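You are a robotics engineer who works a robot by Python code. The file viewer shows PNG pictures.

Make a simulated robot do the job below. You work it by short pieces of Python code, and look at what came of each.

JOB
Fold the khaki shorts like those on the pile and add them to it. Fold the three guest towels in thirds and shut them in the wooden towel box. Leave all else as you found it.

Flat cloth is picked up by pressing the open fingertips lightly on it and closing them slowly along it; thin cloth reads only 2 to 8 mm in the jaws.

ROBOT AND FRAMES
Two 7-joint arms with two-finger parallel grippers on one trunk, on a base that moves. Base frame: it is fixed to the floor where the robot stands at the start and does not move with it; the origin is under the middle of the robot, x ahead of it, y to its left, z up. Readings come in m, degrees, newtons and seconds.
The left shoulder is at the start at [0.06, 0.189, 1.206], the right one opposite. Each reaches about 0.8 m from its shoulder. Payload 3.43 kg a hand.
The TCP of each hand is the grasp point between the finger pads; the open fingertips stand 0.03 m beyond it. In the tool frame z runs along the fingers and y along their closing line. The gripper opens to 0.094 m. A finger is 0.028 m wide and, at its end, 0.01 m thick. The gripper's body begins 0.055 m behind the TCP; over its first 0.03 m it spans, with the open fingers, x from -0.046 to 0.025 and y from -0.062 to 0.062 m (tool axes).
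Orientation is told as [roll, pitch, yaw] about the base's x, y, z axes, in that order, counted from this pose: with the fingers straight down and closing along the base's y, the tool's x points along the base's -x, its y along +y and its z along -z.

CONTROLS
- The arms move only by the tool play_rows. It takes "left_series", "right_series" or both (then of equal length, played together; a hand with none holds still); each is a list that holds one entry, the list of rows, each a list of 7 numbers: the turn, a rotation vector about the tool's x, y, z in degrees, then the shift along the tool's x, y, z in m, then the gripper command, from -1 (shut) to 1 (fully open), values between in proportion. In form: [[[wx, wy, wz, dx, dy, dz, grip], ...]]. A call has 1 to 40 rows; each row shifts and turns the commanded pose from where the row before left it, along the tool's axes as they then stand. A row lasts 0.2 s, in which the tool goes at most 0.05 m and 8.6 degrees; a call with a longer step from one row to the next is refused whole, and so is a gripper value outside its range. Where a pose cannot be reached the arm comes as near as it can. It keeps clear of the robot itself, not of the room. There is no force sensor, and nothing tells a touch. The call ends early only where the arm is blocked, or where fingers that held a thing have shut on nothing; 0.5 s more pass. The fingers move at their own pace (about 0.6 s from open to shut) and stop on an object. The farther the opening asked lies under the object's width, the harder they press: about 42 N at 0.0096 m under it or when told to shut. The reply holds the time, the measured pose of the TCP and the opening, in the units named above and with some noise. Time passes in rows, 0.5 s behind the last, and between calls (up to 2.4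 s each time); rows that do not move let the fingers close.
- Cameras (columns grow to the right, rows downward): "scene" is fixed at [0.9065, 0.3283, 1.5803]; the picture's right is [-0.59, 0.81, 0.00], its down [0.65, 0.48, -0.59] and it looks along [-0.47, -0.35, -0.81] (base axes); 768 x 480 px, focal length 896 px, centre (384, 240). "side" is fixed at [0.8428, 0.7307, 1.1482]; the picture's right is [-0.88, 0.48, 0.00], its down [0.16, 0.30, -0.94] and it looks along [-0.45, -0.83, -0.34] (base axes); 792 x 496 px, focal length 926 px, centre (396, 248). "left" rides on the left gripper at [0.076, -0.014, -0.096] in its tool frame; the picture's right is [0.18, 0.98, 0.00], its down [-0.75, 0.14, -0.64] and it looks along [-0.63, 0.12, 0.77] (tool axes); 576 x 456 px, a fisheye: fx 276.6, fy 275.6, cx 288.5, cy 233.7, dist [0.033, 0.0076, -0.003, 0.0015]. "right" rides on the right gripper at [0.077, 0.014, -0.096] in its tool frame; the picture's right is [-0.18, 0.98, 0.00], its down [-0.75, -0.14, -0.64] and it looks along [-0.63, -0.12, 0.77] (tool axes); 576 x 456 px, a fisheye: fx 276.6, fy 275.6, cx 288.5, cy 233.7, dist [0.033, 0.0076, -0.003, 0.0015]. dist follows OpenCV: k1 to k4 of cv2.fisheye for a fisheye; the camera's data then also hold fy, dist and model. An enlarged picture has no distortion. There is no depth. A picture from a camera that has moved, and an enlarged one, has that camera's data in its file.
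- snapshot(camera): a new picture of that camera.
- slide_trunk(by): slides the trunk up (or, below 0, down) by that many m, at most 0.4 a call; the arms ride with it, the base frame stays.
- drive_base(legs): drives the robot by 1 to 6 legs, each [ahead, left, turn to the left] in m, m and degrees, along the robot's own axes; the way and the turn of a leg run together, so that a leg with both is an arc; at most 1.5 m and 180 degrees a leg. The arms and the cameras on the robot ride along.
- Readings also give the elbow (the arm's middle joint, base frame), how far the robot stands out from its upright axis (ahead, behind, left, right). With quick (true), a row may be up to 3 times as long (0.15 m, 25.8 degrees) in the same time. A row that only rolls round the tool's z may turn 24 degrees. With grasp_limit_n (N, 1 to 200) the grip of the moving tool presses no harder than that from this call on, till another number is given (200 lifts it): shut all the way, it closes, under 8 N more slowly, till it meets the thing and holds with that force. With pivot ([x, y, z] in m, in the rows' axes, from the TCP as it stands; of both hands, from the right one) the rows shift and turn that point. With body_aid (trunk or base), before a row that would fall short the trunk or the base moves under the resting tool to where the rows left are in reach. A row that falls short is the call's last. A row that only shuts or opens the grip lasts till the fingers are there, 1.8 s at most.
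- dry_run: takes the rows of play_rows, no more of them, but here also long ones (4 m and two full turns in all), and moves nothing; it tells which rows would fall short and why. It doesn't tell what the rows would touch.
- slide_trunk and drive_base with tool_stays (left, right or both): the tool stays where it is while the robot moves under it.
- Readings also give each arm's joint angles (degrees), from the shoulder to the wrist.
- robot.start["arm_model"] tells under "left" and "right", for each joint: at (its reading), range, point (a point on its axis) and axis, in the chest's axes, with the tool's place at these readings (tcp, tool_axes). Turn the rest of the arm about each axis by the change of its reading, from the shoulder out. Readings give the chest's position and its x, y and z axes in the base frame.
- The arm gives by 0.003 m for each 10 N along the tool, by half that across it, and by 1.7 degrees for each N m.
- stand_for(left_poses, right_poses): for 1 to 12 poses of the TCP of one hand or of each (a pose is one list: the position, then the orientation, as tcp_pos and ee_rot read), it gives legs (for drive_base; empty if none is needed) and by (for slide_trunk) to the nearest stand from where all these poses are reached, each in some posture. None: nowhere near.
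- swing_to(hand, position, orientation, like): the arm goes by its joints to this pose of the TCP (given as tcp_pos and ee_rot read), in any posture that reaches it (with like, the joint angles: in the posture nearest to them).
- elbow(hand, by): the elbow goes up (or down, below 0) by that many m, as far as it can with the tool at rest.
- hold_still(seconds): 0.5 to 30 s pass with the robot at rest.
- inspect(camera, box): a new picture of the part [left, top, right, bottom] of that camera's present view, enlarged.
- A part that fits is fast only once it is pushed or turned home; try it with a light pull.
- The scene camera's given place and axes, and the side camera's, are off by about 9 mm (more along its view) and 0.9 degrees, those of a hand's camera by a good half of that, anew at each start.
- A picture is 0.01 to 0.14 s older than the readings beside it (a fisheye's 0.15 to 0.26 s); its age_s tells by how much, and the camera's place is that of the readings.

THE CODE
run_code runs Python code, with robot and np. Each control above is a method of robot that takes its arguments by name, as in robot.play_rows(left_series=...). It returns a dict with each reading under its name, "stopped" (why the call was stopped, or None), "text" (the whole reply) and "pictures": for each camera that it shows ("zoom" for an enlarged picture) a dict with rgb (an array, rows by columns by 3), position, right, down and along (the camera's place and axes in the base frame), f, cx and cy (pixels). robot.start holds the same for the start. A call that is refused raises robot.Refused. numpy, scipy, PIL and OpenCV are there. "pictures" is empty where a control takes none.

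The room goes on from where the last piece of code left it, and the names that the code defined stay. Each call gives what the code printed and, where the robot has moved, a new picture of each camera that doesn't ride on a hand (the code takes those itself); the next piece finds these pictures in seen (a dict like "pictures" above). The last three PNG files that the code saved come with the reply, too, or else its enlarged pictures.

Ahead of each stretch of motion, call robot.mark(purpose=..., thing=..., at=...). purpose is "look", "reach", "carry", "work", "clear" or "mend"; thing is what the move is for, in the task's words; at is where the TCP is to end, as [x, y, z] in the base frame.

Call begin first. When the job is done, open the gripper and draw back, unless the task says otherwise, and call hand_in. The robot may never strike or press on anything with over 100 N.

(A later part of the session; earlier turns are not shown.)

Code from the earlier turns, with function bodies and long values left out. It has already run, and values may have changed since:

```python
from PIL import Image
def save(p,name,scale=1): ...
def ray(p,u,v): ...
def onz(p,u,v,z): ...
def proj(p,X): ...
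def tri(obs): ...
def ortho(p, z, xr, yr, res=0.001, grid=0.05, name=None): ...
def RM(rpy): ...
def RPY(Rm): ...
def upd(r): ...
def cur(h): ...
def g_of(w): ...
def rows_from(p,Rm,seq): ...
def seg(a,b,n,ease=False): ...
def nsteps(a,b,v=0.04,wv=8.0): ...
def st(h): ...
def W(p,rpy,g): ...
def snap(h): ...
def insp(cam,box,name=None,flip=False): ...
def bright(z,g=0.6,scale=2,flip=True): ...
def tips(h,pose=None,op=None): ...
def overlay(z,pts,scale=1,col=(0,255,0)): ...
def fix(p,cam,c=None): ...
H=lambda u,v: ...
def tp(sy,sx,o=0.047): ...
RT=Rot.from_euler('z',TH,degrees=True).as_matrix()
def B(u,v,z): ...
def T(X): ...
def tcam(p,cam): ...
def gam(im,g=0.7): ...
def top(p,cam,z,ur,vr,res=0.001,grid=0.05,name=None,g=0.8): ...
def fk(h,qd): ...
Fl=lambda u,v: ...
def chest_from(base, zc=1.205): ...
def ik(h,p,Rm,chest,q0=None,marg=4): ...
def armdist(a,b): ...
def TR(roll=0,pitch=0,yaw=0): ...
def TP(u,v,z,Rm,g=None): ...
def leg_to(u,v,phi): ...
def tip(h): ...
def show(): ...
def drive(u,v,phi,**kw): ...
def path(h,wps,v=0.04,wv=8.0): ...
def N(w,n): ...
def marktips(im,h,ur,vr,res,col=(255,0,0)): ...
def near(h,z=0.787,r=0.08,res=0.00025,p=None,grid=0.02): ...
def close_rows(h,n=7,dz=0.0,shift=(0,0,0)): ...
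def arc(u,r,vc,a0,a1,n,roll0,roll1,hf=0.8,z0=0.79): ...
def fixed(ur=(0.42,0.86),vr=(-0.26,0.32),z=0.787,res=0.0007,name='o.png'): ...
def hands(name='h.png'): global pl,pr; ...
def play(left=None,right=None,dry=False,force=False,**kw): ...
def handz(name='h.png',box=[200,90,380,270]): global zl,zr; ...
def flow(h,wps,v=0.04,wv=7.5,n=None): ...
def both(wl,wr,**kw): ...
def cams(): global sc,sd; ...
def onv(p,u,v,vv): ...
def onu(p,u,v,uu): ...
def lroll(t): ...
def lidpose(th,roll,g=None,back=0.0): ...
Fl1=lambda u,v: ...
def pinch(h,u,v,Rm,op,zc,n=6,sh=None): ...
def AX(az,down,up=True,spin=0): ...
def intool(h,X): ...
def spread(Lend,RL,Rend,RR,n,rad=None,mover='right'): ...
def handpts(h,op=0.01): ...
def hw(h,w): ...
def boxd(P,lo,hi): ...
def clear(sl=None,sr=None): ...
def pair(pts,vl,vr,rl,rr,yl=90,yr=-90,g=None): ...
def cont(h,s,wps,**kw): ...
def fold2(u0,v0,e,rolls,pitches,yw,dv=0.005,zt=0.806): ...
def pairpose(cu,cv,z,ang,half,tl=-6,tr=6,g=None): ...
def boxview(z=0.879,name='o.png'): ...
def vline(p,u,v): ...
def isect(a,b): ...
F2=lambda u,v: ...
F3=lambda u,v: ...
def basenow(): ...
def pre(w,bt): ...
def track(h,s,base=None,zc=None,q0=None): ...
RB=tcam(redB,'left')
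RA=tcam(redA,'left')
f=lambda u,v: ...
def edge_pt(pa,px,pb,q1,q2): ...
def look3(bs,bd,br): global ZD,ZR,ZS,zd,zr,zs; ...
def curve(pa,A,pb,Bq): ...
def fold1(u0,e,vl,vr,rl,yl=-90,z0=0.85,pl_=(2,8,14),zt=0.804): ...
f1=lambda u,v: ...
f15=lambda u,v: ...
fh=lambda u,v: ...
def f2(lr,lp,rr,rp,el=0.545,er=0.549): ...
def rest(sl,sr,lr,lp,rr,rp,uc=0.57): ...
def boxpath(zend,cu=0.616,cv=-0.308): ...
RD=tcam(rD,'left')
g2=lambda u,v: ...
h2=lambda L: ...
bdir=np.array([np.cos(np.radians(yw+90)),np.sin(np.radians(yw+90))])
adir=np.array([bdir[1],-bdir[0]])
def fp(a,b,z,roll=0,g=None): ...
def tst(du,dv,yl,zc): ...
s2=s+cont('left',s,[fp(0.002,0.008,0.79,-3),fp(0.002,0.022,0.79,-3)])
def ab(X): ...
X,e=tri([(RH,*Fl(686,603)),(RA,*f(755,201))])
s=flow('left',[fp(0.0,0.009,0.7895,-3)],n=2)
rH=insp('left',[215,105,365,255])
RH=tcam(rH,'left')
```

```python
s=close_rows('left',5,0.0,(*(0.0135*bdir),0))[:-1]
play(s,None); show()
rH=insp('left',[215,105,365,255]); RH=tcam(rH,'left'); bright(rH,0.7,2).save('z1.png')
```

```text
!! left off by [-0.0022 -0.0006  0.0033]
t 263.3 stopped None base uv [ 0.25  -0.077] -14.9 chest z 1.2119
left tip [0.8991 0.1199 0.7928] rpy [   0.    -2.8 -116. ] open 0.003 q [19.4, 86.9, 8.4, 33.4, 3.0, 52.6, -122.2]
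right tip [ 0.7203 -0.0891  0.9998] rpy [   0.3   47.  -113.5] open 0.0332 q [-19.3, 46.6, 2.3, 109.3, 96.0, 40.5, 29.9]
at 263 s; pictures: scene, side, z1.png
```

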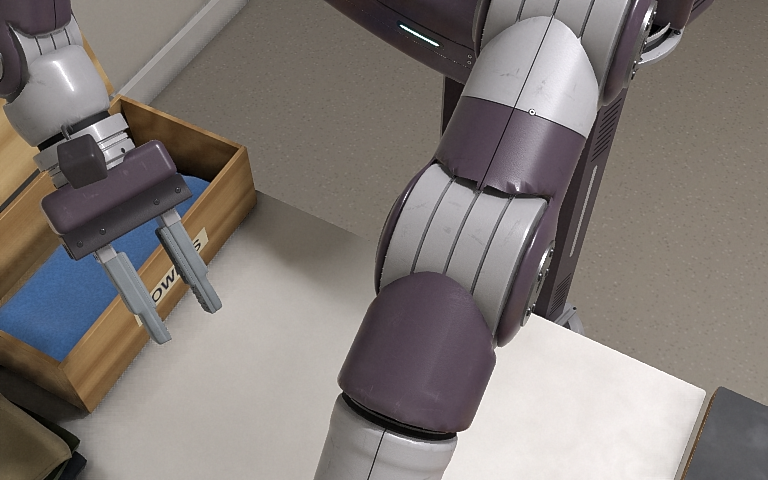

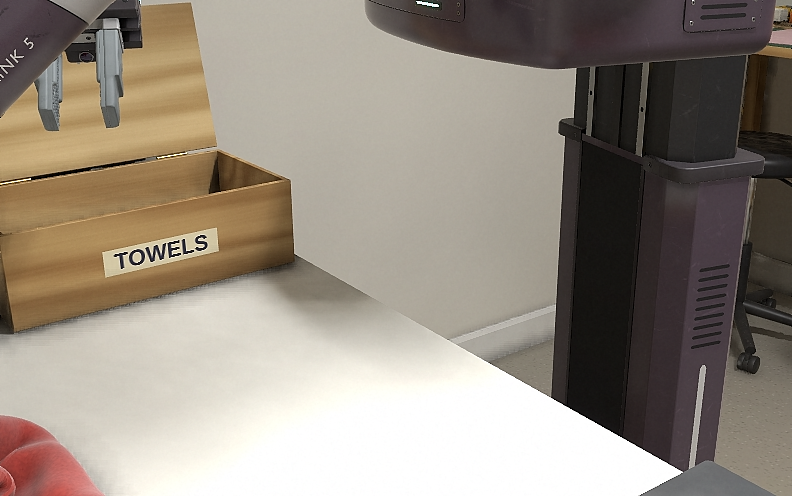

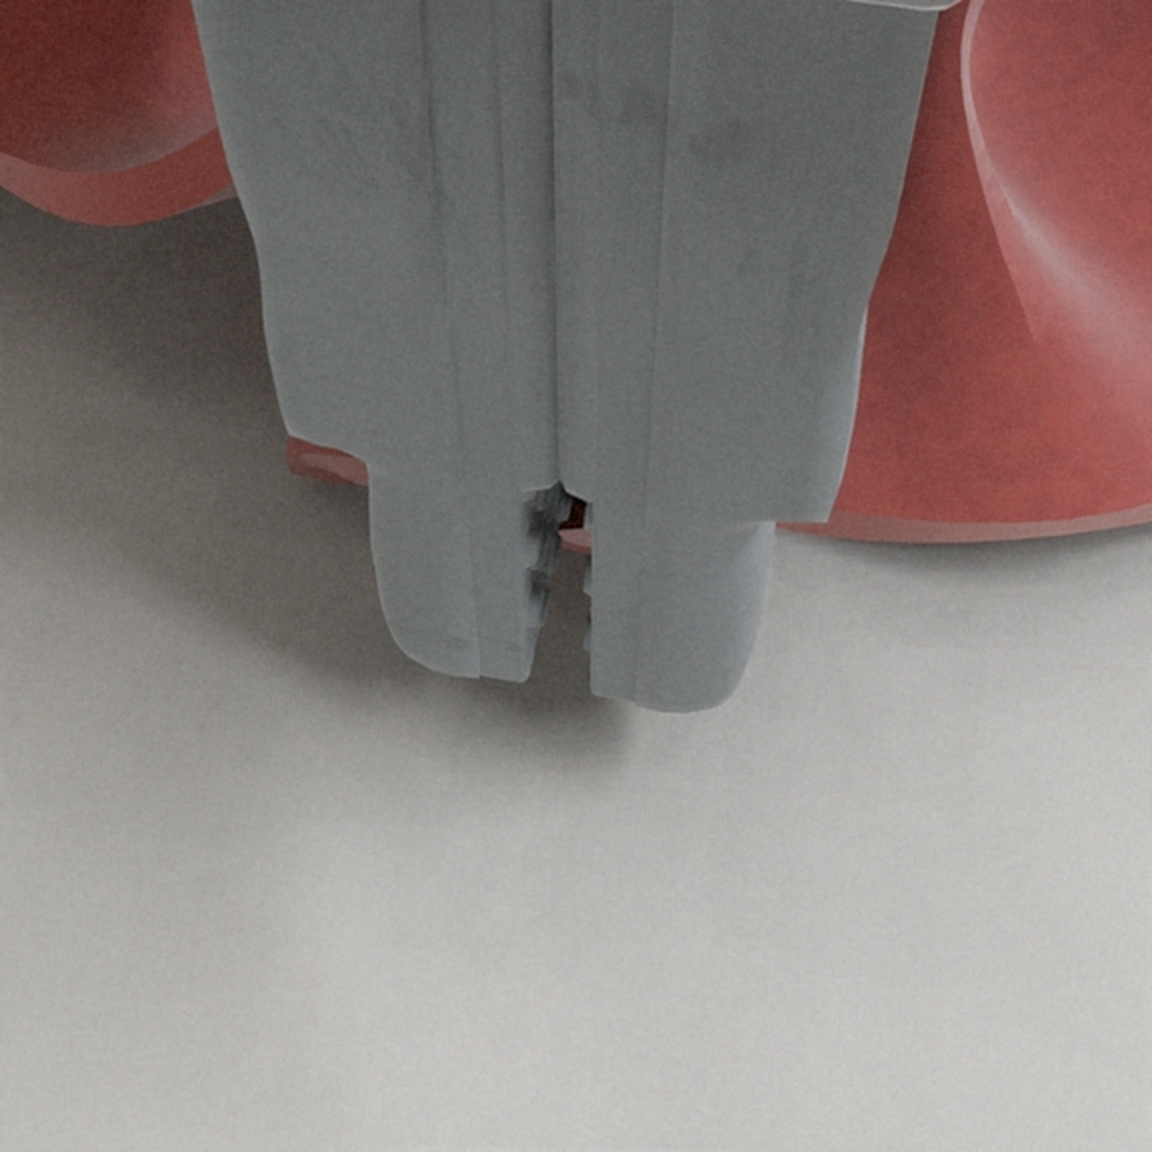

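```python
s=flow('left',[TP(0.895,0.121,0.825,TR(-3,-7,-114),-1.),TP(0.865,0.11,0.97,TR(-3,-18,-75)),TP(0.80,0.135,1.175,TR(0,-32,-12))],v=0.03,wv=7)
print(len(s),clear(s,None),[x[0].tolist() for x in track('left',s)][::3])
robot.mark(purpose='carry',thing='red guest towel',at=s[-1][0].tolist())
play(s,None); show()
pl=snap('left'); pr=snap('right')
Image.fromarray(np.hstack([np.array(bright(pl,0.7,1)),np.array(bright(pr,0.7,1))])).resize((1728,684),Image.LANCZOS).save('h.png')
```

```text
17 {'Lz': (0.027, 0)} [[20.0, 77.0, 15.0, 43.0, 5.0, 42.0, -123.0], [20.0, 54.0, 25.0, 62.0, 10.0, 28.0, -113.0], [19.0, 37.0, 29.0, 77.0, 12.0, 21.0, -94.0], [20.0, 23.0, 28.0, 89.0, 17.0, 19.0, -78.0], [21.0, 11.0, 25.0, 99.0, 18.0, 19.0, -58.0], [23.0, 2.0, 21.0, 105.0, 13.0, 21.0, -36.0]]
t 267.1 stopped None base uv [ 0.25  -0.077] -14.9 chest z 1.207
left tip [0.797  0.1338 1.1765] rpy [  7.6 -31.3 -13.9] open 0.0024 q [23.1, -3.8, 23.1, 105.9, 10.2, 23.2, -28.0]
right tip [ 0.7203 -0.0894  0.9997] rpy [   0.2   47.  -113.5] open 0.0332 q [-19.3, 45.4, 3.3, 108.6, 95.0, 40.5, 31.2]
at 267 s; pictures: scene, side, h.png
```

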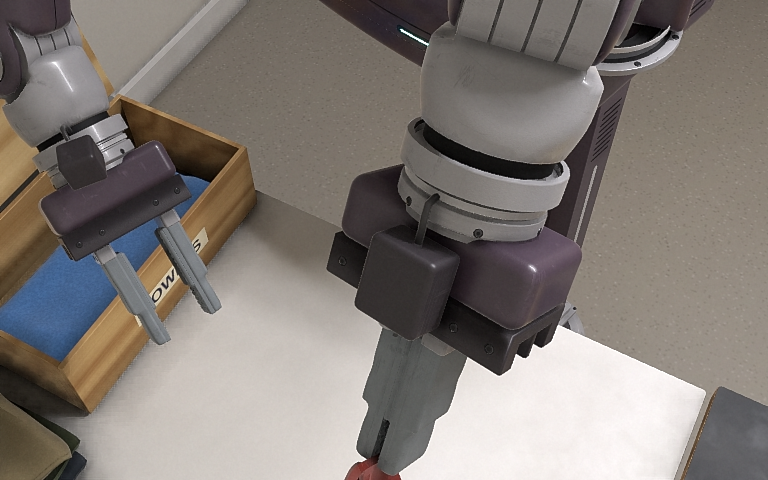

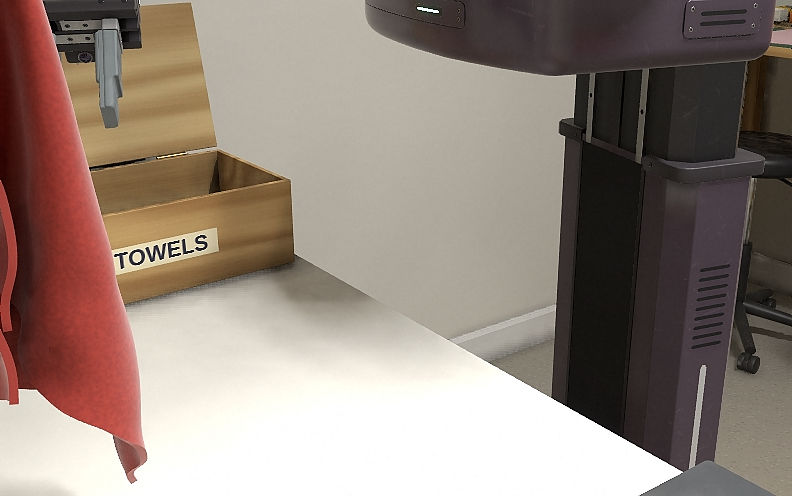

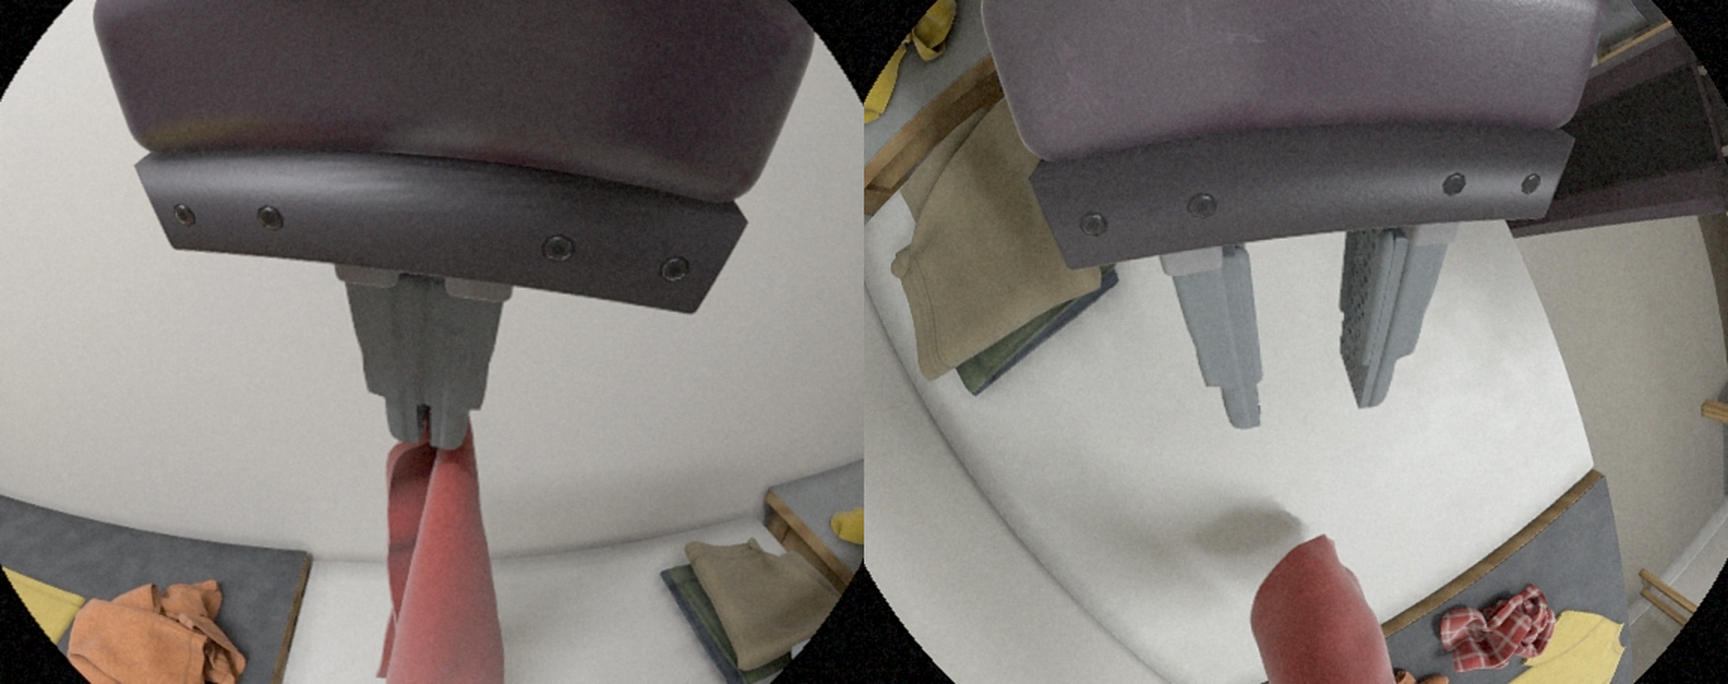

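```python
zs=insp('scene',[300,380,460,480]); zd=robot.snapshot(camera='side')['pictures']['side']; zl=insp('left',[200,0,400,200]); zr=insp('right',[200,0,360,130])
Image.fromarray(np.vstack([np.pad(zs['rgb'],((0,0),(0,24),(0,0))),zd['rgb']])).save('z1.png')
Image.fromarray(np.hstack([np.array(bright(zl,0.7,1)),np.array(bright(zr,0.7,1))])).save('h.png')
```

```text
at 270 s; pictures: z1.png, h.png
```

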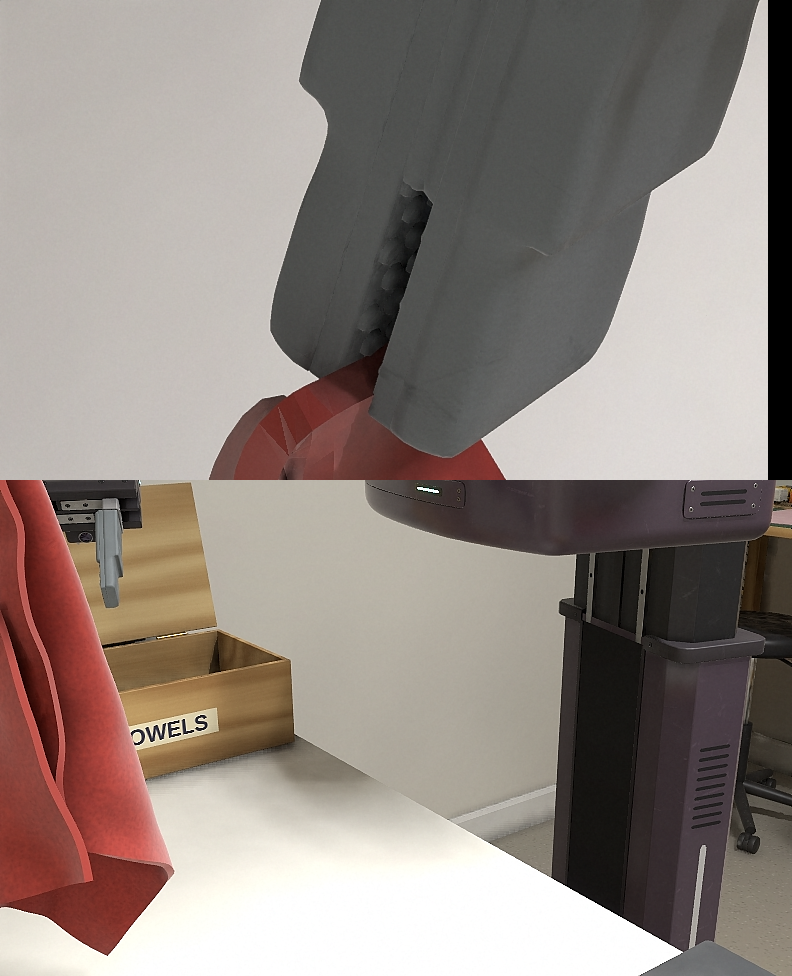

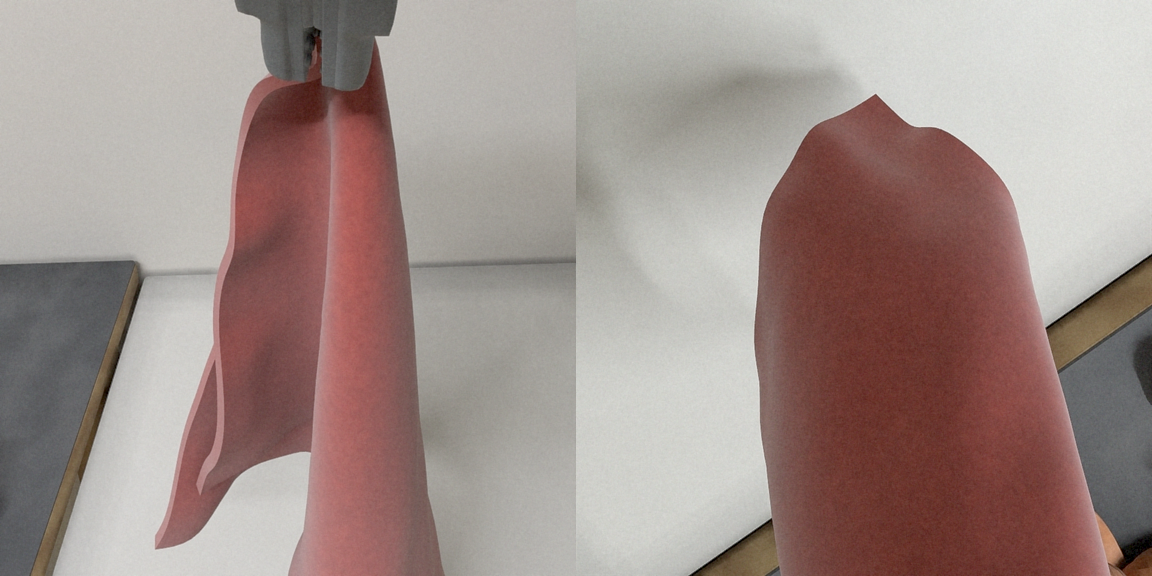

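```python
ZL=tcam(zl,'left'); ZD=tcam(zd,'side'); t0=tip('left')
for a,b in(((200,492),(58,305)),((155,548),(92,400))):
    X,e=tri([(ZL,*f(*a)),(ZD,*b)]); print(X,e,(X-t0).round(3),np.linalg.norm(X-t0).round(3))
X,e=tri([(tcam(zr,'right'),*f(876,94)),(ZD,108,475)]); print('bottom',X,e,np.linalg.norm(X-t0).round(3))
zd=robot.snapshot(camera='side')['pictures']['side']; zl=insp('left',[200,0,400,200]); ZL=tcam(zl,'left'); ZD=tcam(zd,'side')
Image.fromarray(np.hstack([np.array(bright(zl,0.7,1)),np.pad(zd['rgb'],((0,80),(0,0),(0,0)))])).save('h.png')
```

```text
[0.8146 0.1827 0.9696] [0.0047, 0.0047] [ 0.018  0.049 -0.207] 0.213
[0.8141 0.206  0.9289] [0.0018, 0.0018] [ 0.017  0.072 -0.248] 0.258
bottom [0.782  0.0945 0.8131] [0.0007, 0.0007] 0.366
at 272 s; pictures: h.png
```

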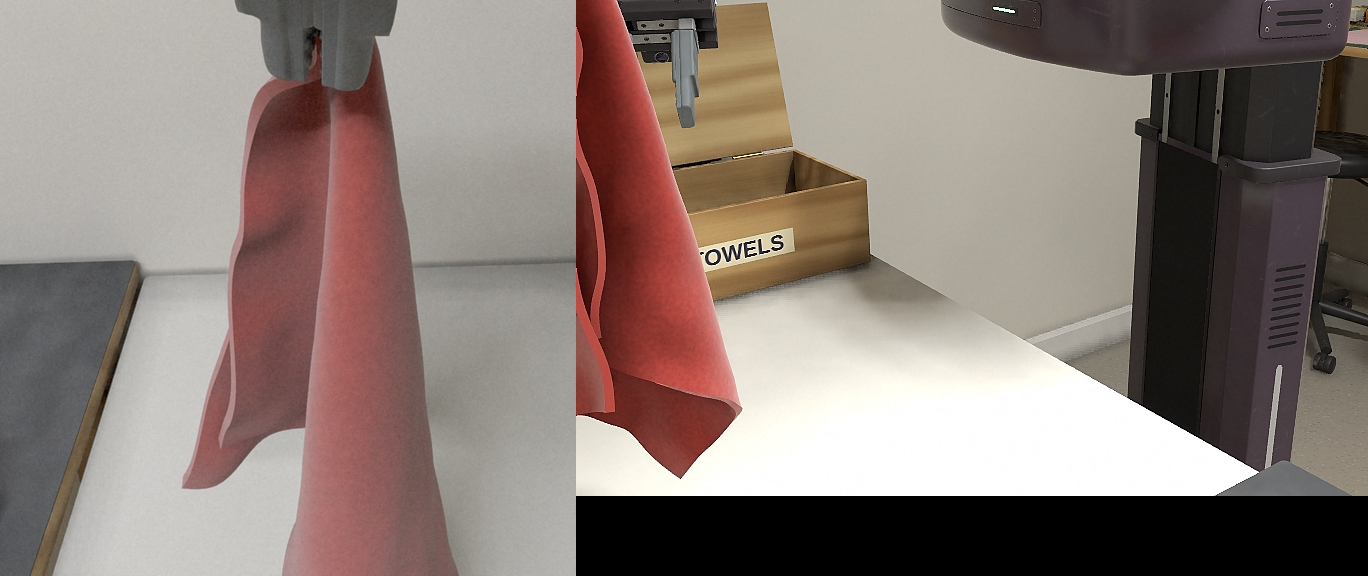

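```python
for X in((0.745,0.07,0.90),(0.77,0.05,0.90)):
  for az in(35,45,55,70):
    w=TP(*X,AX(az,33),g_of(0.032)); w0=TP(*(np.array(X)-0.07*(RT.T@w[1][:,2])),AX(az,33))
    s=flow('right',[w0,w]); tr=track('right',s)
    print(X,az,len(s),tr[-1][0],max(x[1] for x in tr),play(None,s,dry=True)[:110])
s=flow('left',[TP(0.79,0.125,1.17,TR(0,-31,60)),TP(0.785,0.118,1.16,TR(0,-30,130)),TP(0.783,0.115,1.11,TR(0,-28,143))],v=0.025,wv=8.2)
print(len(s),clear(s,None),play(s,None,dry=True),[x[0].tolist() for x in track('left',s)][::4])
```

```text
(0.745, 0.07, 0.9) 35 7 [-48.  37.  91.  10. 160.  14.  18.] 19.0 right hand would fall short: row 5 (row 5: joint 3, 5 at its end (1 is at the shoulder); short by 0.021 m and 
(0.745, 0.07, 0.9) 45 6 [-46.  46.  51.  60. 159.  35.  10.] 0.0 every row is in reach
(0.745, 0.07, 0.9) 55 5 [-41.  67.   9.  88. 144.  43.  12.] 0.0 every row is in reach
(0.745, 0.07, 0.9) 70 5 [-36.  72.   3.  82. 115.  44.  25.] 0.0 every row is in reach
(0.77, 0.05, 0.9) 35 7 [-46.  40.  91.   6. 160.  14.  17.] 10.2 right hand would fall short: row 5 (row 5: joint 3, 5 at its end (1 is at the shoulder); short by 0.009 m and 
(0.77, 0.05, 0.9) 45 5 [-41.  66.   9.  88. 156.  42.   8.] 0.0 every row is in reach
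(0.77, 0.05, 0.9) 55 5 [-37.  69.   7.  85. 137.  42.  16.] 0.0 every row is in reach
(0.77, 0.05, 0.9) 70 5 [-32.  75.   1.  78. 108.  44.  30.] 0.0 every row is in reach
21 {} every row is in reach [[23.0, -2.0, 23.0, 105.0, 10.0, 23.0, -22.0], [22.0, -2.0, 22.0, 106.0, 9.0, 23.0, 7.0], [21.0, -2.0, 20.0, 108.0, 9.0, 23.0, 41.0], [21.0, -1.0, 19.0, 109.0, 7.0, 22.0, 76.0], [20.0, -0.0, 19.0, 110.0, 7.0, 22.0, 109.0], [19.0, 4.0, 22.0, 112.0, 9.0, 15.0, 131.0]]
at 276 s; pictures: scene, side
```

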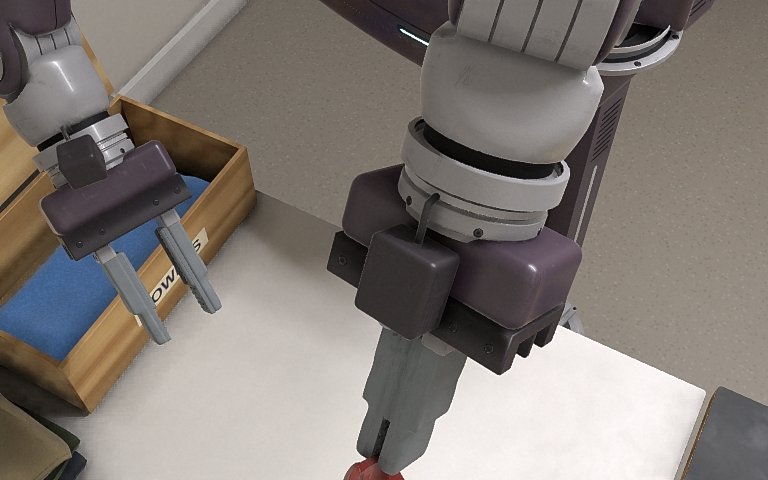

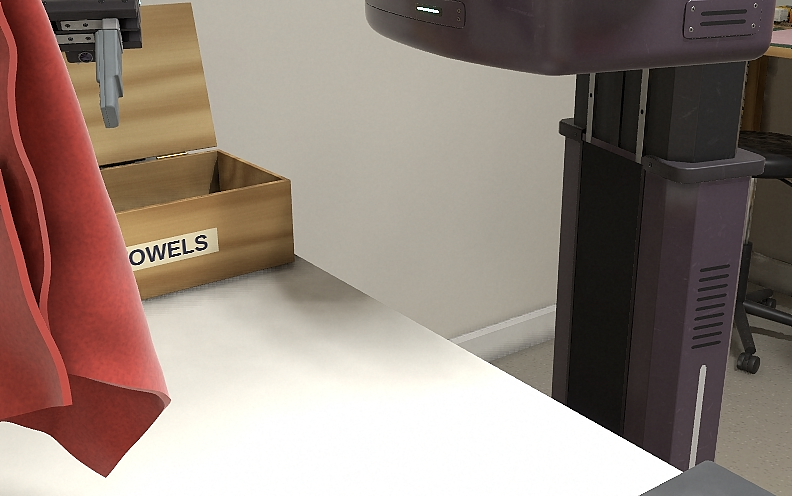

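```python
s=flow('left',[TP(0.79,0.125,1.175,TR(0,-31,60)),TP(0.785,0.118,1.165,TR(0,-30,132)),TP(0.783,0.115,1.118,TR(0,-28,145))],v=0.025,wv=8.2)
robot.mark(purpose='carry',thing='red guest towel',at=s[-1][0].tolist())
play(s,None); show()
zr=insp('right',[190,0,390,200]); zl=insp('left',[170,0,410,200])
Image.fromarray(np.hstack([np.array(bright(zl,0.7,1)),np.array(bright(zr,0.7,1))])).save('h.png')
```

```text
t 281.1 stopped None base uv [ 0.25  -0.077] -14.9 chest z 1.207
left tip [0.7799 0.1137 1.119 ] rpy [-17.3  22.6 141.5] open 0.0024 q [19.4, 1.0, 22.1, 113.1, 6.6, 15.7, 134.7]
right tip [ 0.7207 -0.0894  0.9995] rpy [   0.2   47.  -113.5] open 0.0332 q [-19.3, 45.4, 3.3, 108.7, 95.1, 40.4, 31.1]
at 281 s; pictures: scene, side, h.png
```

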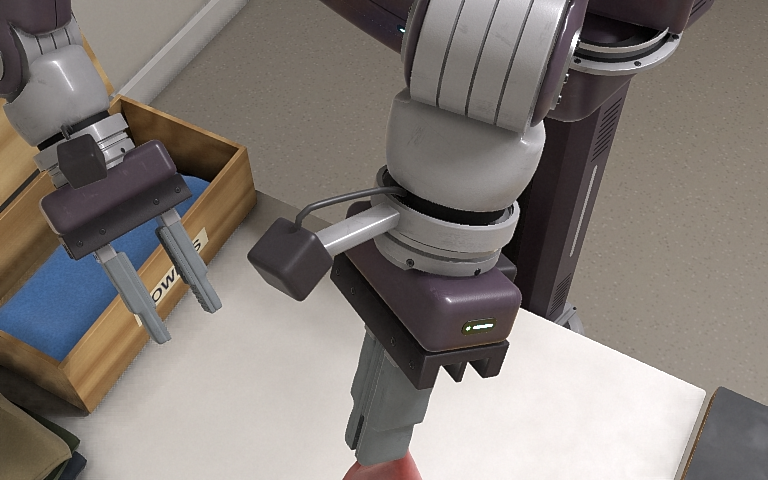

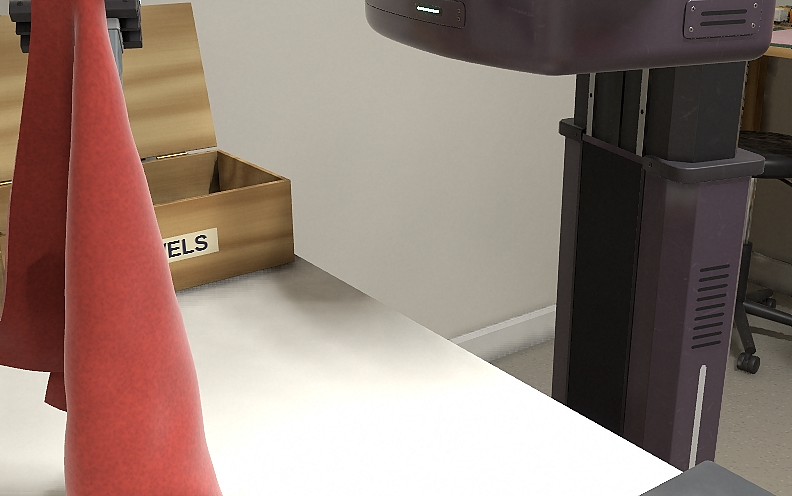

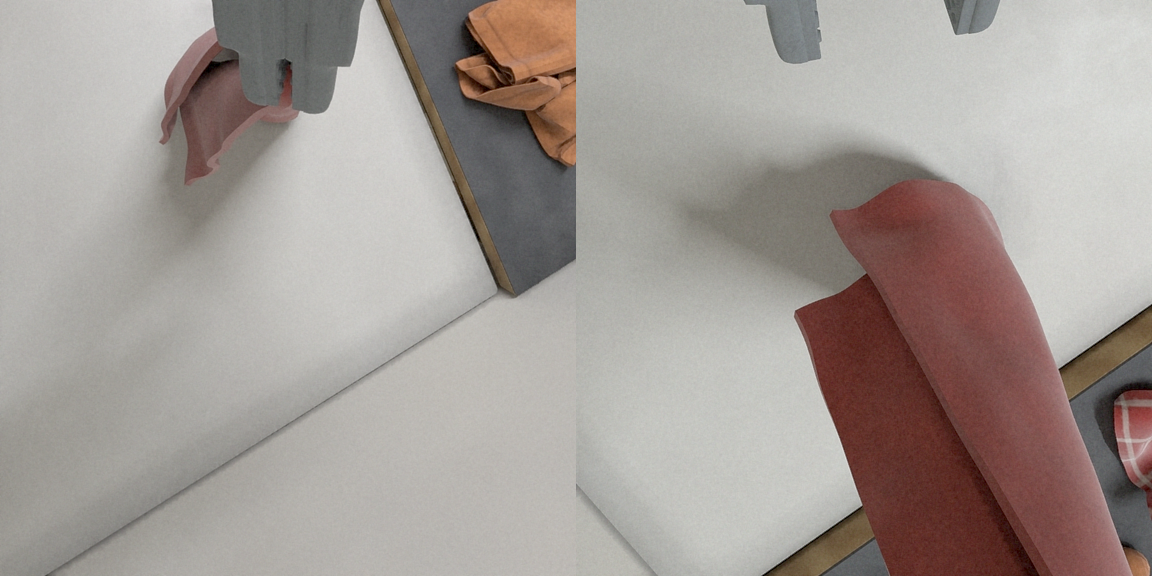

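```python
zr=insp('right',[250,20,380,150]); zl=insp('left',[270,100,390,220]); zd=insp('side',[0,250,240,400]); ZL,ZR,ZD=tcam(zl,'left'),tcam(zr,'right'),tcam(zd,'side')
Image.fromarray(np.hstack([np.array(bright(zl,0.7,1)),np.array(bright(zr,0.7,1))])).save('h.png'); Image.fromarray(zd['rgb']).save('z1.png')
```

```text
at 284 s; pictures: h.png, z1.png
```

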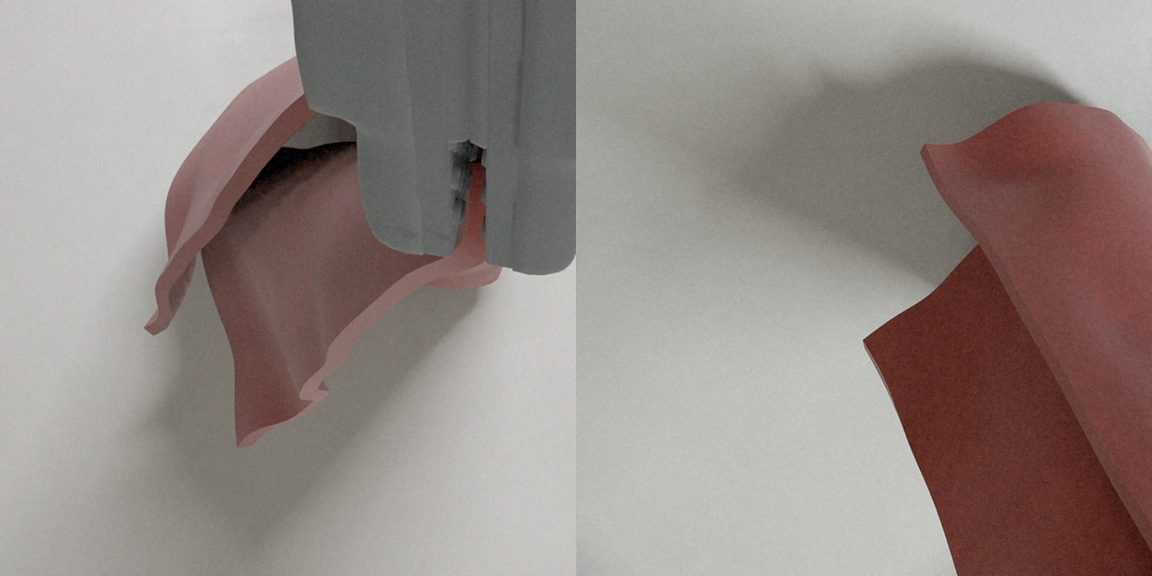

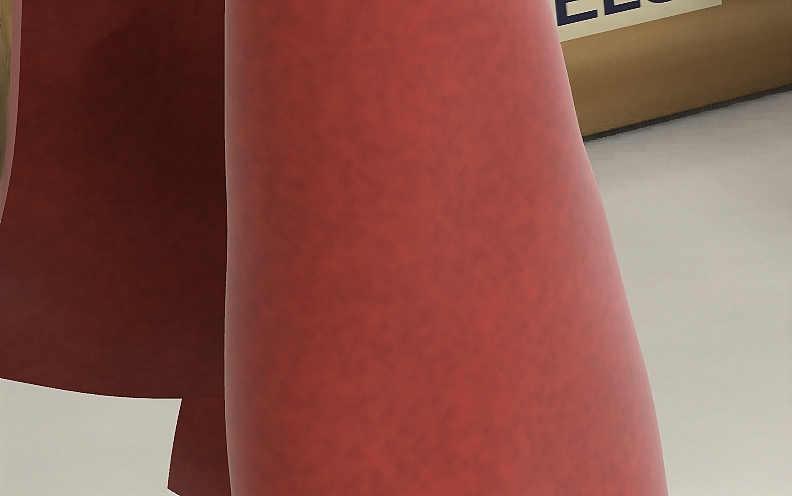

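```python
t0=tip('left')
for nm,a,b in(('short',(241,444),(865,342)),('long',(150,330),(924,148))):
    X,e=tri([(ZL,*f(*a)),(ZR,*f(*b))]); print(nm,X,e,(X-t0).round(3),np.linalg.norm(X-t0).round(3))
print('lower'); curve(ZL,[(235,400),(232,350),(215,290),(203,255)],ZR,[(865,340),(895,316),(928,296),(955,268),(978,245)])
print('edge'); curve(ZL,[(275,425),(315,405)],ZR,[(865,342),(885,385),(905,440),(935,510),(957,576)]);
```

```text
short [0.8374 0.065  0.8916] [0.0038, 0.0038] [ 0.058 -0.049 -0.227] 0.24
long [0.7996 0.0474 0.8437] [0.0036, 0.0036] [ 0.02  -0.066 -0.275] 0.284
lower
(235, 400) [919. 302.] (array([0.8226, 0.0684, 0.8841]), [0.0, 0.0])
(232, 350) [954. 269.] (array([0.8096, 0.0719, 0.8756]), [0.0, 0.0])
(215, 290) [978. 245.] (array([0.7948, 0.0716, 0.874 ]), [0.0041, 0.0041])
(203, 255) [978. 245.] (array([0.7883, 0.0698, 0.879 ]), [0.0094, 0.0094])
edge
(275, 425) [955. 571.] (array([0.8231, 0.0779, 0.9608]), [0.0011, 0.0011])
(315, 405) [956. 574.] (array([0.8256, 0.0876, 0.9532]), [0.003, 0.003])
at 284 s; pictures: none, as the robot has not moved
```

```python
s=flow('left',[TP(0.783,0.113,1.12,TR(-12,-26,90))],wv=7)
print(len(s),clear(s,None))
robot.mark(purpose='carry',thing='red guest towel',at=s[-1][0].tolist())
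play(s,None); show()
zr=insp('right',[210,10,380,180]); zl=insp('left',[200,50,400,250])
Image.fromarray(np.hstack([np.array(bright(zl,0.7,1)),np.array(bright(zr,0.7,1))])).save('h.png')
```

```text
8 {}
t 285.8 stopped None base uv [ 0.25  -0.077] -14.9 chest z 1.207
left tip [0.7806 0.1117 1.1218] rpy [-26.   12.2  90. ] open 0.0024 q [27.0, -3.8, 34.5, 101.2, 35.2, 28.6, 52.6]
right tip [ 0.7205 -0.0893  0.9996] rpy [   0.2   47.  -113.5] open 0.0332 q [-19.3, 45.4, 3.3, 108.7, 95.0, 40.4, 31.2]
at 286 s; pictures: scene, side, h.png
```

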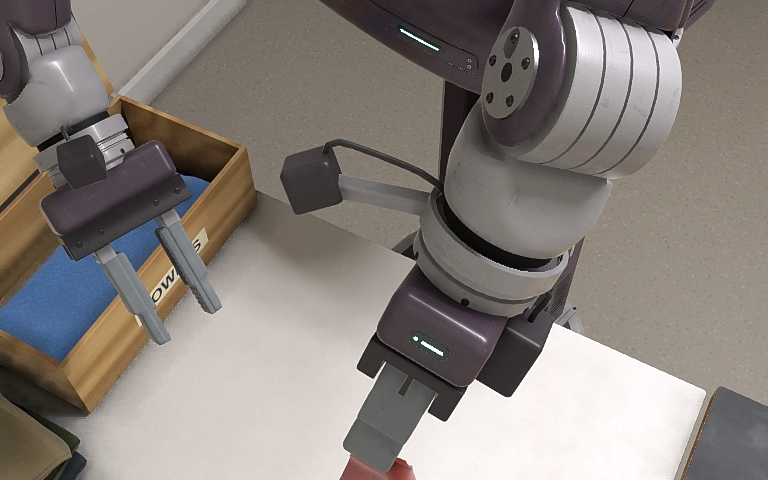

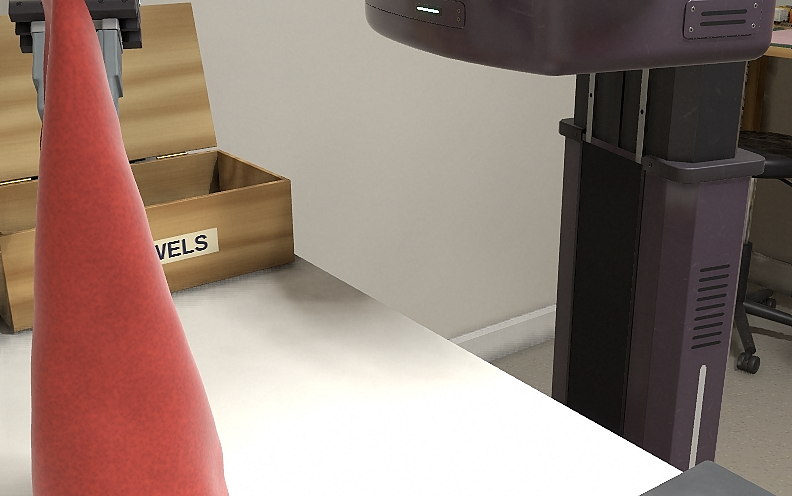

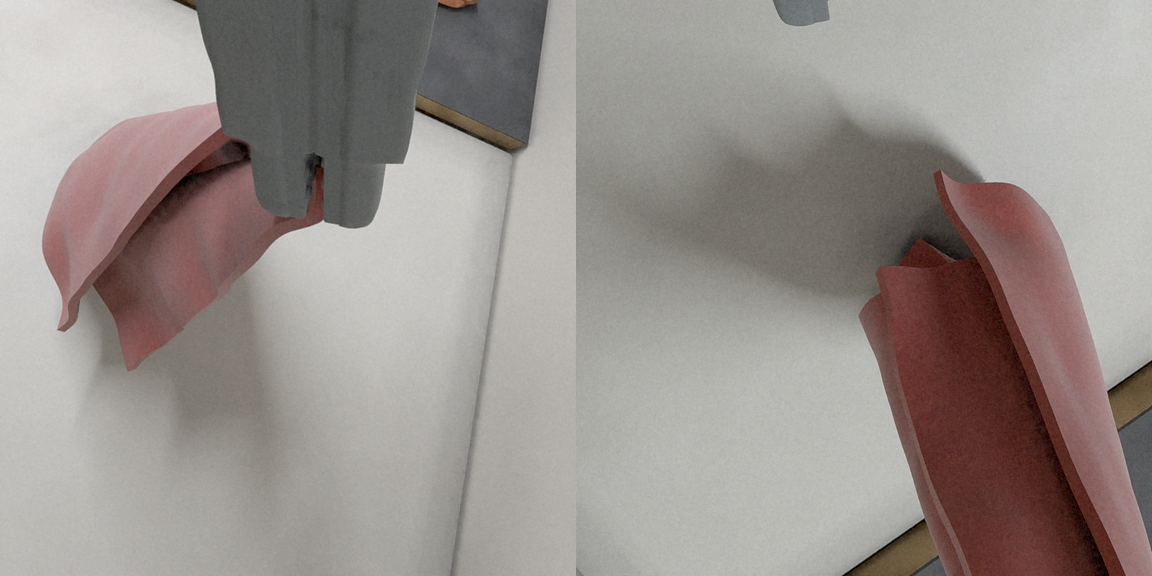

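```python
zr=insp('right',[220,40,330,150]); zl=insp('left',[290,90,420,220]); ZL,ZR=tcam(zl,'left'),tcam(zr,'right')
Image.fromarray(np.hstack([np.array(bright(zl,0.7,1)),np.array(bright(zr,0.7,1))])).save('h.png')
```

```text
at 287 s; pictures: h.png
```

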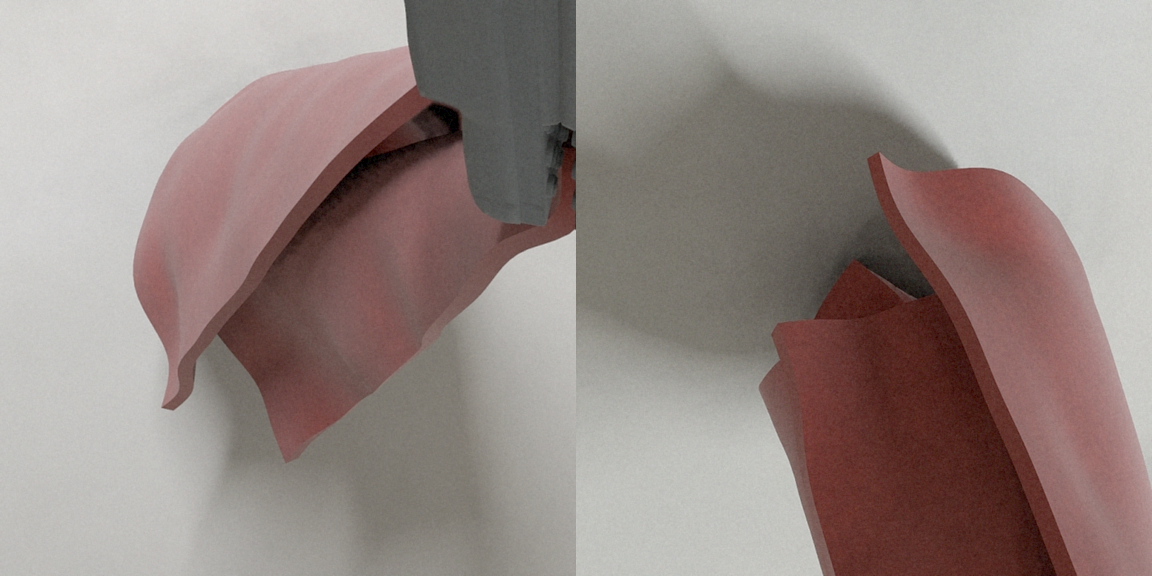

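```python
t0=tip('left')
for nm,a,b in(('short',(287,461),(776,326)),('long',(168,408),(874,156))):
    X,e=tri([(ZL,*f(*a)),(ZR,*f(*b))]); print(nm,X,e,(X-t0).round(3),np.linalg.norm(X-t0).round(3))
print('lower'); curve(ZL,[(272,425),(258,388),(238,360),(220,335)],ZR,[(779,323),(820,319),(860,319),(895,308),(935,294)])
print('edge'); curve(ZL,[(310,440),(350,412),(390,380)],ZR,[(776,330),(783,365),(800,410),(805,470),(820,530),(830,576)])
print('longedge'); curve(ZL,[(185,375),(225,320),(290,225)],ZR,[(874,158),(890,215),(935,280),(975,370),(1020,480),(1055,576)]);
```

```text
short [0.7999 0.0566 0.8906] [0.0028, 0.0028] [ 0.019 -0.055 -0.231] 0.239
long [0.7619 0.0599 0.8465] [0.0024, 0.0024] [-0.019 -0.052 -0.275] 0.281
lower
(272, 425) [839. 319.] (array([0.7887, 0.0653, 0.8899]), [0.0, 0.0])
(258, 388) [877. 314.] (array([0.781 , 0.074 , 0.8849]), [0.0001, 0.0001])
(238, 360) [913. 302.] (array([0.7721, 0.08  , 0.8811]), [0.0001, 0.0001])
(220, 335) [935. 294.] (array([0.7653, 0.0853, 0.8768]), [0.0015, 0.0015])
edge
(310, 440) [776. 330.] (array([0.8047, 0.0642, 0.8815]), [0.0015, 0.0015])
(350, 412) [802. 429.] (array([0.8084, 0.0755, 0.9022]), [0.0, 0.0])
(390, 380) [823. 543.] (array([0.8126, 0.0868, 0.9219]), [0.0, 0.0])
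longedge
(185, 375) [933. 278.] (array([0.7602, 0.0709, 0.8897]), [0.0024, 0.0024])
(225, 320) [935. 280.] (array([0.7654, 0.0907, 0.8654]), [0.0011, 0.0011])
(290, 225) [883. 189.] (array([0.7848, 0.1467, 0.7335]), [0.0, 0.0])
at 287 s; pictures: none, as the robot has not moved
```

```python
def gap(pa,a,pb,b):
    o1,d1=ray(pa,*a); o2,d2=ray(pb,*b); n=np.cross(d1,d2); n/=np.linalg.norm(n); return n*((o2-o1)@n)
gs=[gap(ZL,f(*a),ZR,f(*b)) for a,b in(((287,461),(776,326)),((168,408),(874,156)))]; print(gs)
ZL2=dict(ZL); ZL2['position']=ZL['position']+gs[0]
X,e=tri([(ZL2,*f(287,461)),(ZR,*f(776,326))]); print(X,e)
print('lower'); curve(ZL2,[(272,425),(258,388),(238,360)],ZR,[(779,323),(820,319),(860,319),(895,308),(935,294)])
print('edge'); curve(ZL2,[(310,440),(350,412),(390,380),(425,345)],ZR,[(776,330),(783,365),(800,410),(805,470),(820,530),(830,576)]);
zr2=insp('right',[200,0,330,100]); bright(zr2,0.6,1).save('h.png')
```

```text
[array([ 0.00542148, -0.00104016,  0.00095426]), array([ 0.00465864, -0.00058367,  0.00028731])]
[0.8026 0.0561 0.8911] [0.0, 0.0]
lower
(272, 425) [814. 320.] (array([0.7949, 0.0642, 0.8863]), [0.0001, 0.0001])
(258, 388) [856. 319.] (array([0.7867, 0.073 , 0.8834]), [0.0001, 0.0001])
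(238, 360) [894. 308.] (array([0.7776, 0.079 , 0.8804]), [0.0, 0.0])
edge
(310, 440) [801. 416.] (array([0.8033, 0.0638, 0.9125]), [0.0, 0.0])
(350, 412) [822. 540.] (array([0.8073, 0.0739, 0.9343]), [0.0, 0.0])
(390, 380) [830. 576.] (array([0.8139, 0.0857, 0.9315]), [0.0021, 0.0021])
(425, 345) [830. 574.] (array([0.8219, 0.0994, 0.9177]), [0.0043, 0.0043])
at 287 s; pictures: h.png
```

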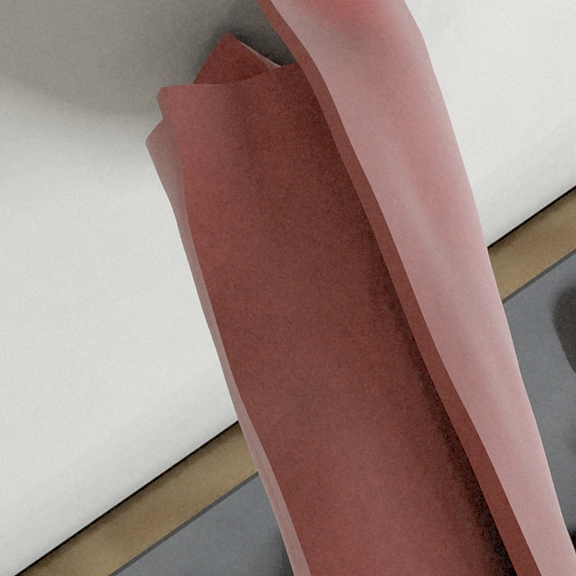

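```python
for az,dn in((105,28),(100,30),(95,30),(90,32)):
    Rg=AX(az,dn); d_=RT.T@Rg[:,2]; h_=np.array([np.cos(np.radians(az)),np.sin(np.radians(az)),0])
    Xg=np.array([0.8005,0.056,0.894])+0.026*h_
    s=flow('right',[TP(*(Xg-0.075*d_),Rg),TP(*(Xg-0.035*d_),Rg),TP(*Xg,Rg)],v=0.028)
    tr=track('right',s); print(az,dn,Xg.round(3),len(s),clear(None,s),tr[-3][0],tr[-1][0],max(x[1] for x in tr),play(None,s,dry=True)[:120])
```

```text
105 28 [0.794 0.081 0.894] 9 {} [-29.  88. -12.  59.  71.  51.  48.] [-33.  94. -12.  51.  73.  51.  51.] 66.6 right hand would fall short: row 3, 4, 5, 6 (row 3: joint 6 at its end (1 is at the shoulder); short by 0.009 m and 2.0 
100 30 [0.796 0.082 0.894] 9 {} [-29.  88. -12.  59.  72.  51.  50.] [-33.  94. -12.  50.  73.  51.  53.] 51.8 right hand would fall short: row 4, 5, 6 (row 4: joint 6 at its end (1 is at the shoulder); short by 0.025 m and 6.0 deg
95 30 [0.798 0.082 0.894] 9 {} [-29.  88. -12.  61.  75.  51.  50.] [-33.  95. -12.  50.  75.  51.  55.] 40.3 right hand would fall short: row 4, 5, 6 (row 4: joint 6 at its end (1 is at the shoulder); short by 0.013 m and 3.0 deg
90 32 [0.8   0.082 0.894] 9 {} [-29.  87. -12.  61.  76.  51.  52.] [-33.  95. -12.  49.  75.  51.  58.] 25.3 right hand would fall short: row 5, 6 (row 5: joint 6 at its end (1 is at the shoulder); short by 0.018 m and 3.0 degree
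at 287 s; pictures: scene, side
```

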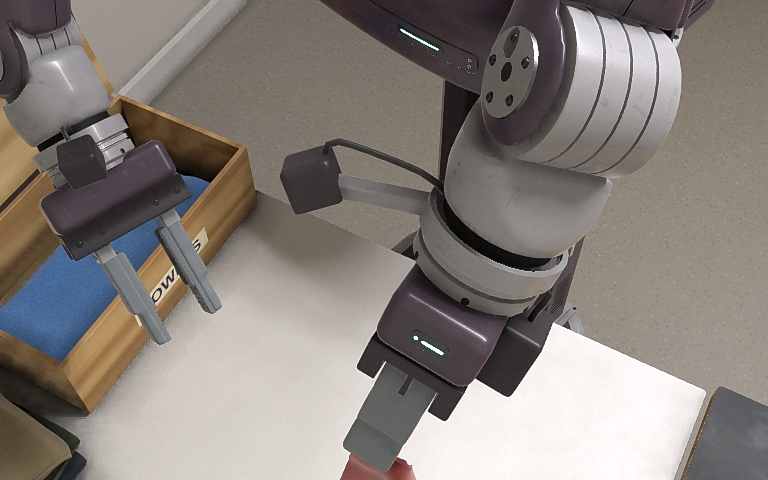

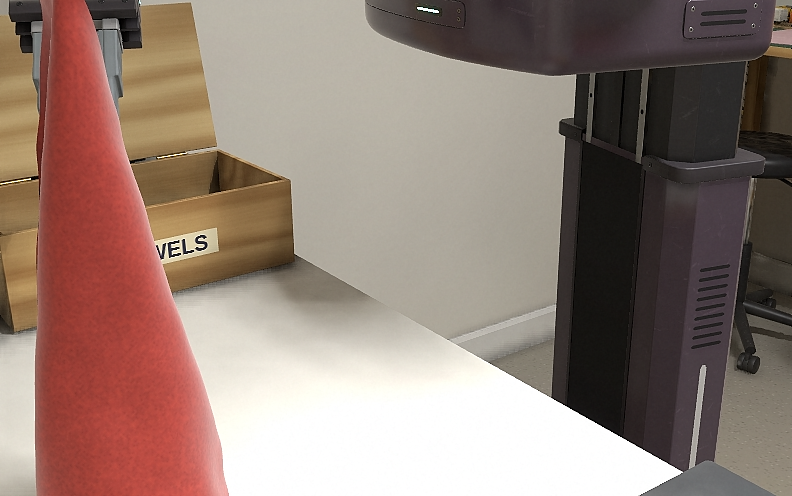

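```python
for cu,cv,cz in((0.80,0.056,0.894),(0.76,0.056,0.894),(0.73,0.056,0.894),(0.73,0.02,0.894),(0.70,0.056,0.894)):
    out=[]
    for az in(80,90,100,110):
        Rg=AX(az,32); h_=np.array([np.cos(np.radians(az)),np.sin(np.radians(az)),0]); d_=RT.T@Rg[:,2]
        Xg=np.array([cu,cv,cz])+0.026*h_
        s=flow('right',[TP(*(Xg-0.06*d_),Rg),TP(*Xg,Rg)],v=0.028)
        out.append((az,'ok' if 'short' not in play(None,s,dry=True) else '-'))
    print(cu,cv,out)
```

```text
0.8 0.056 [(80, 'ok'), (90, '-'), (100, '-'), (110, '-')]
0.76 0.056 [(80, 'ok'), (90, '-'), (100, '-'), (110, '-')]
0.73 0.056 [(80, 'ok'), (90, 'ok'), (100, '-'), (110, '-')]
0.73 0.02 [(80, 'ok'), (90, '-'), (100, '-'), (110, '-')]
0.7 0.056 [(80, 'ok'), (90, 'ok'), (100, '-'), (110, '-')]
at 287 s; pictures: scene, side
```

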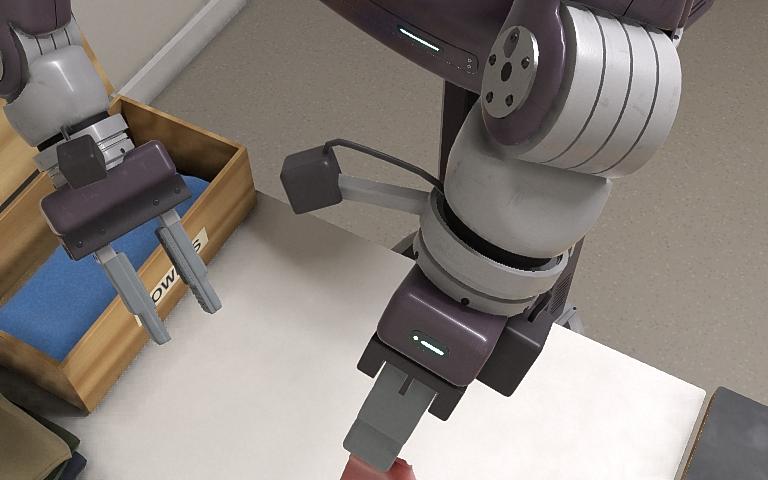

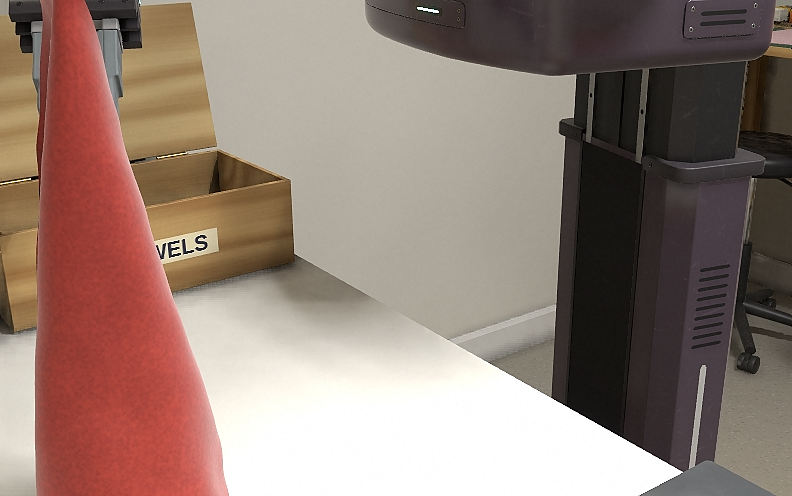

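```python
sl,sr=both([TP(0.783,0.113,1.133,TR(-10,-27,45))],[TP(0.75,-0.05,0.975,AX(76,34))],wv=7)
print(len(sl),clear(sl,sr))
robot.mark(purpose='reach',thing='red guest towel',at=sr[-1][0].tolist())
play(sl,sr); show()
zr=insp('right',[200,20,380,200]); zl=insp('left',[240,20,440,220])
Image.fromarray(np.hstack([np.array(bright(zl,0.7,1)),np.array(bright(zr,0.7,1))])).save('h.png')
```

```text
7 {}
t 288.8 stopped None base uv [ 0.25  -0.077] -14.9 chest z 1.2068
left tip [0.7805 0.1121 1.1346] rpy [-26.7 -11.   50. ] open 0.0024 q [25.9, -6.7, 35.6, 100.5, 30.3, 28.4, 12.5]
right tip [ 0.7503 -0.0502  0.9755] rpy [-1.00e-01  5.59e+01 -1.04e+02] open 0.0332 q [-19.8, 58.5, 3.3, 91.5, 88.8, 51.7, 32.8]
at 289 s; pictures: scene, side, h.png
```

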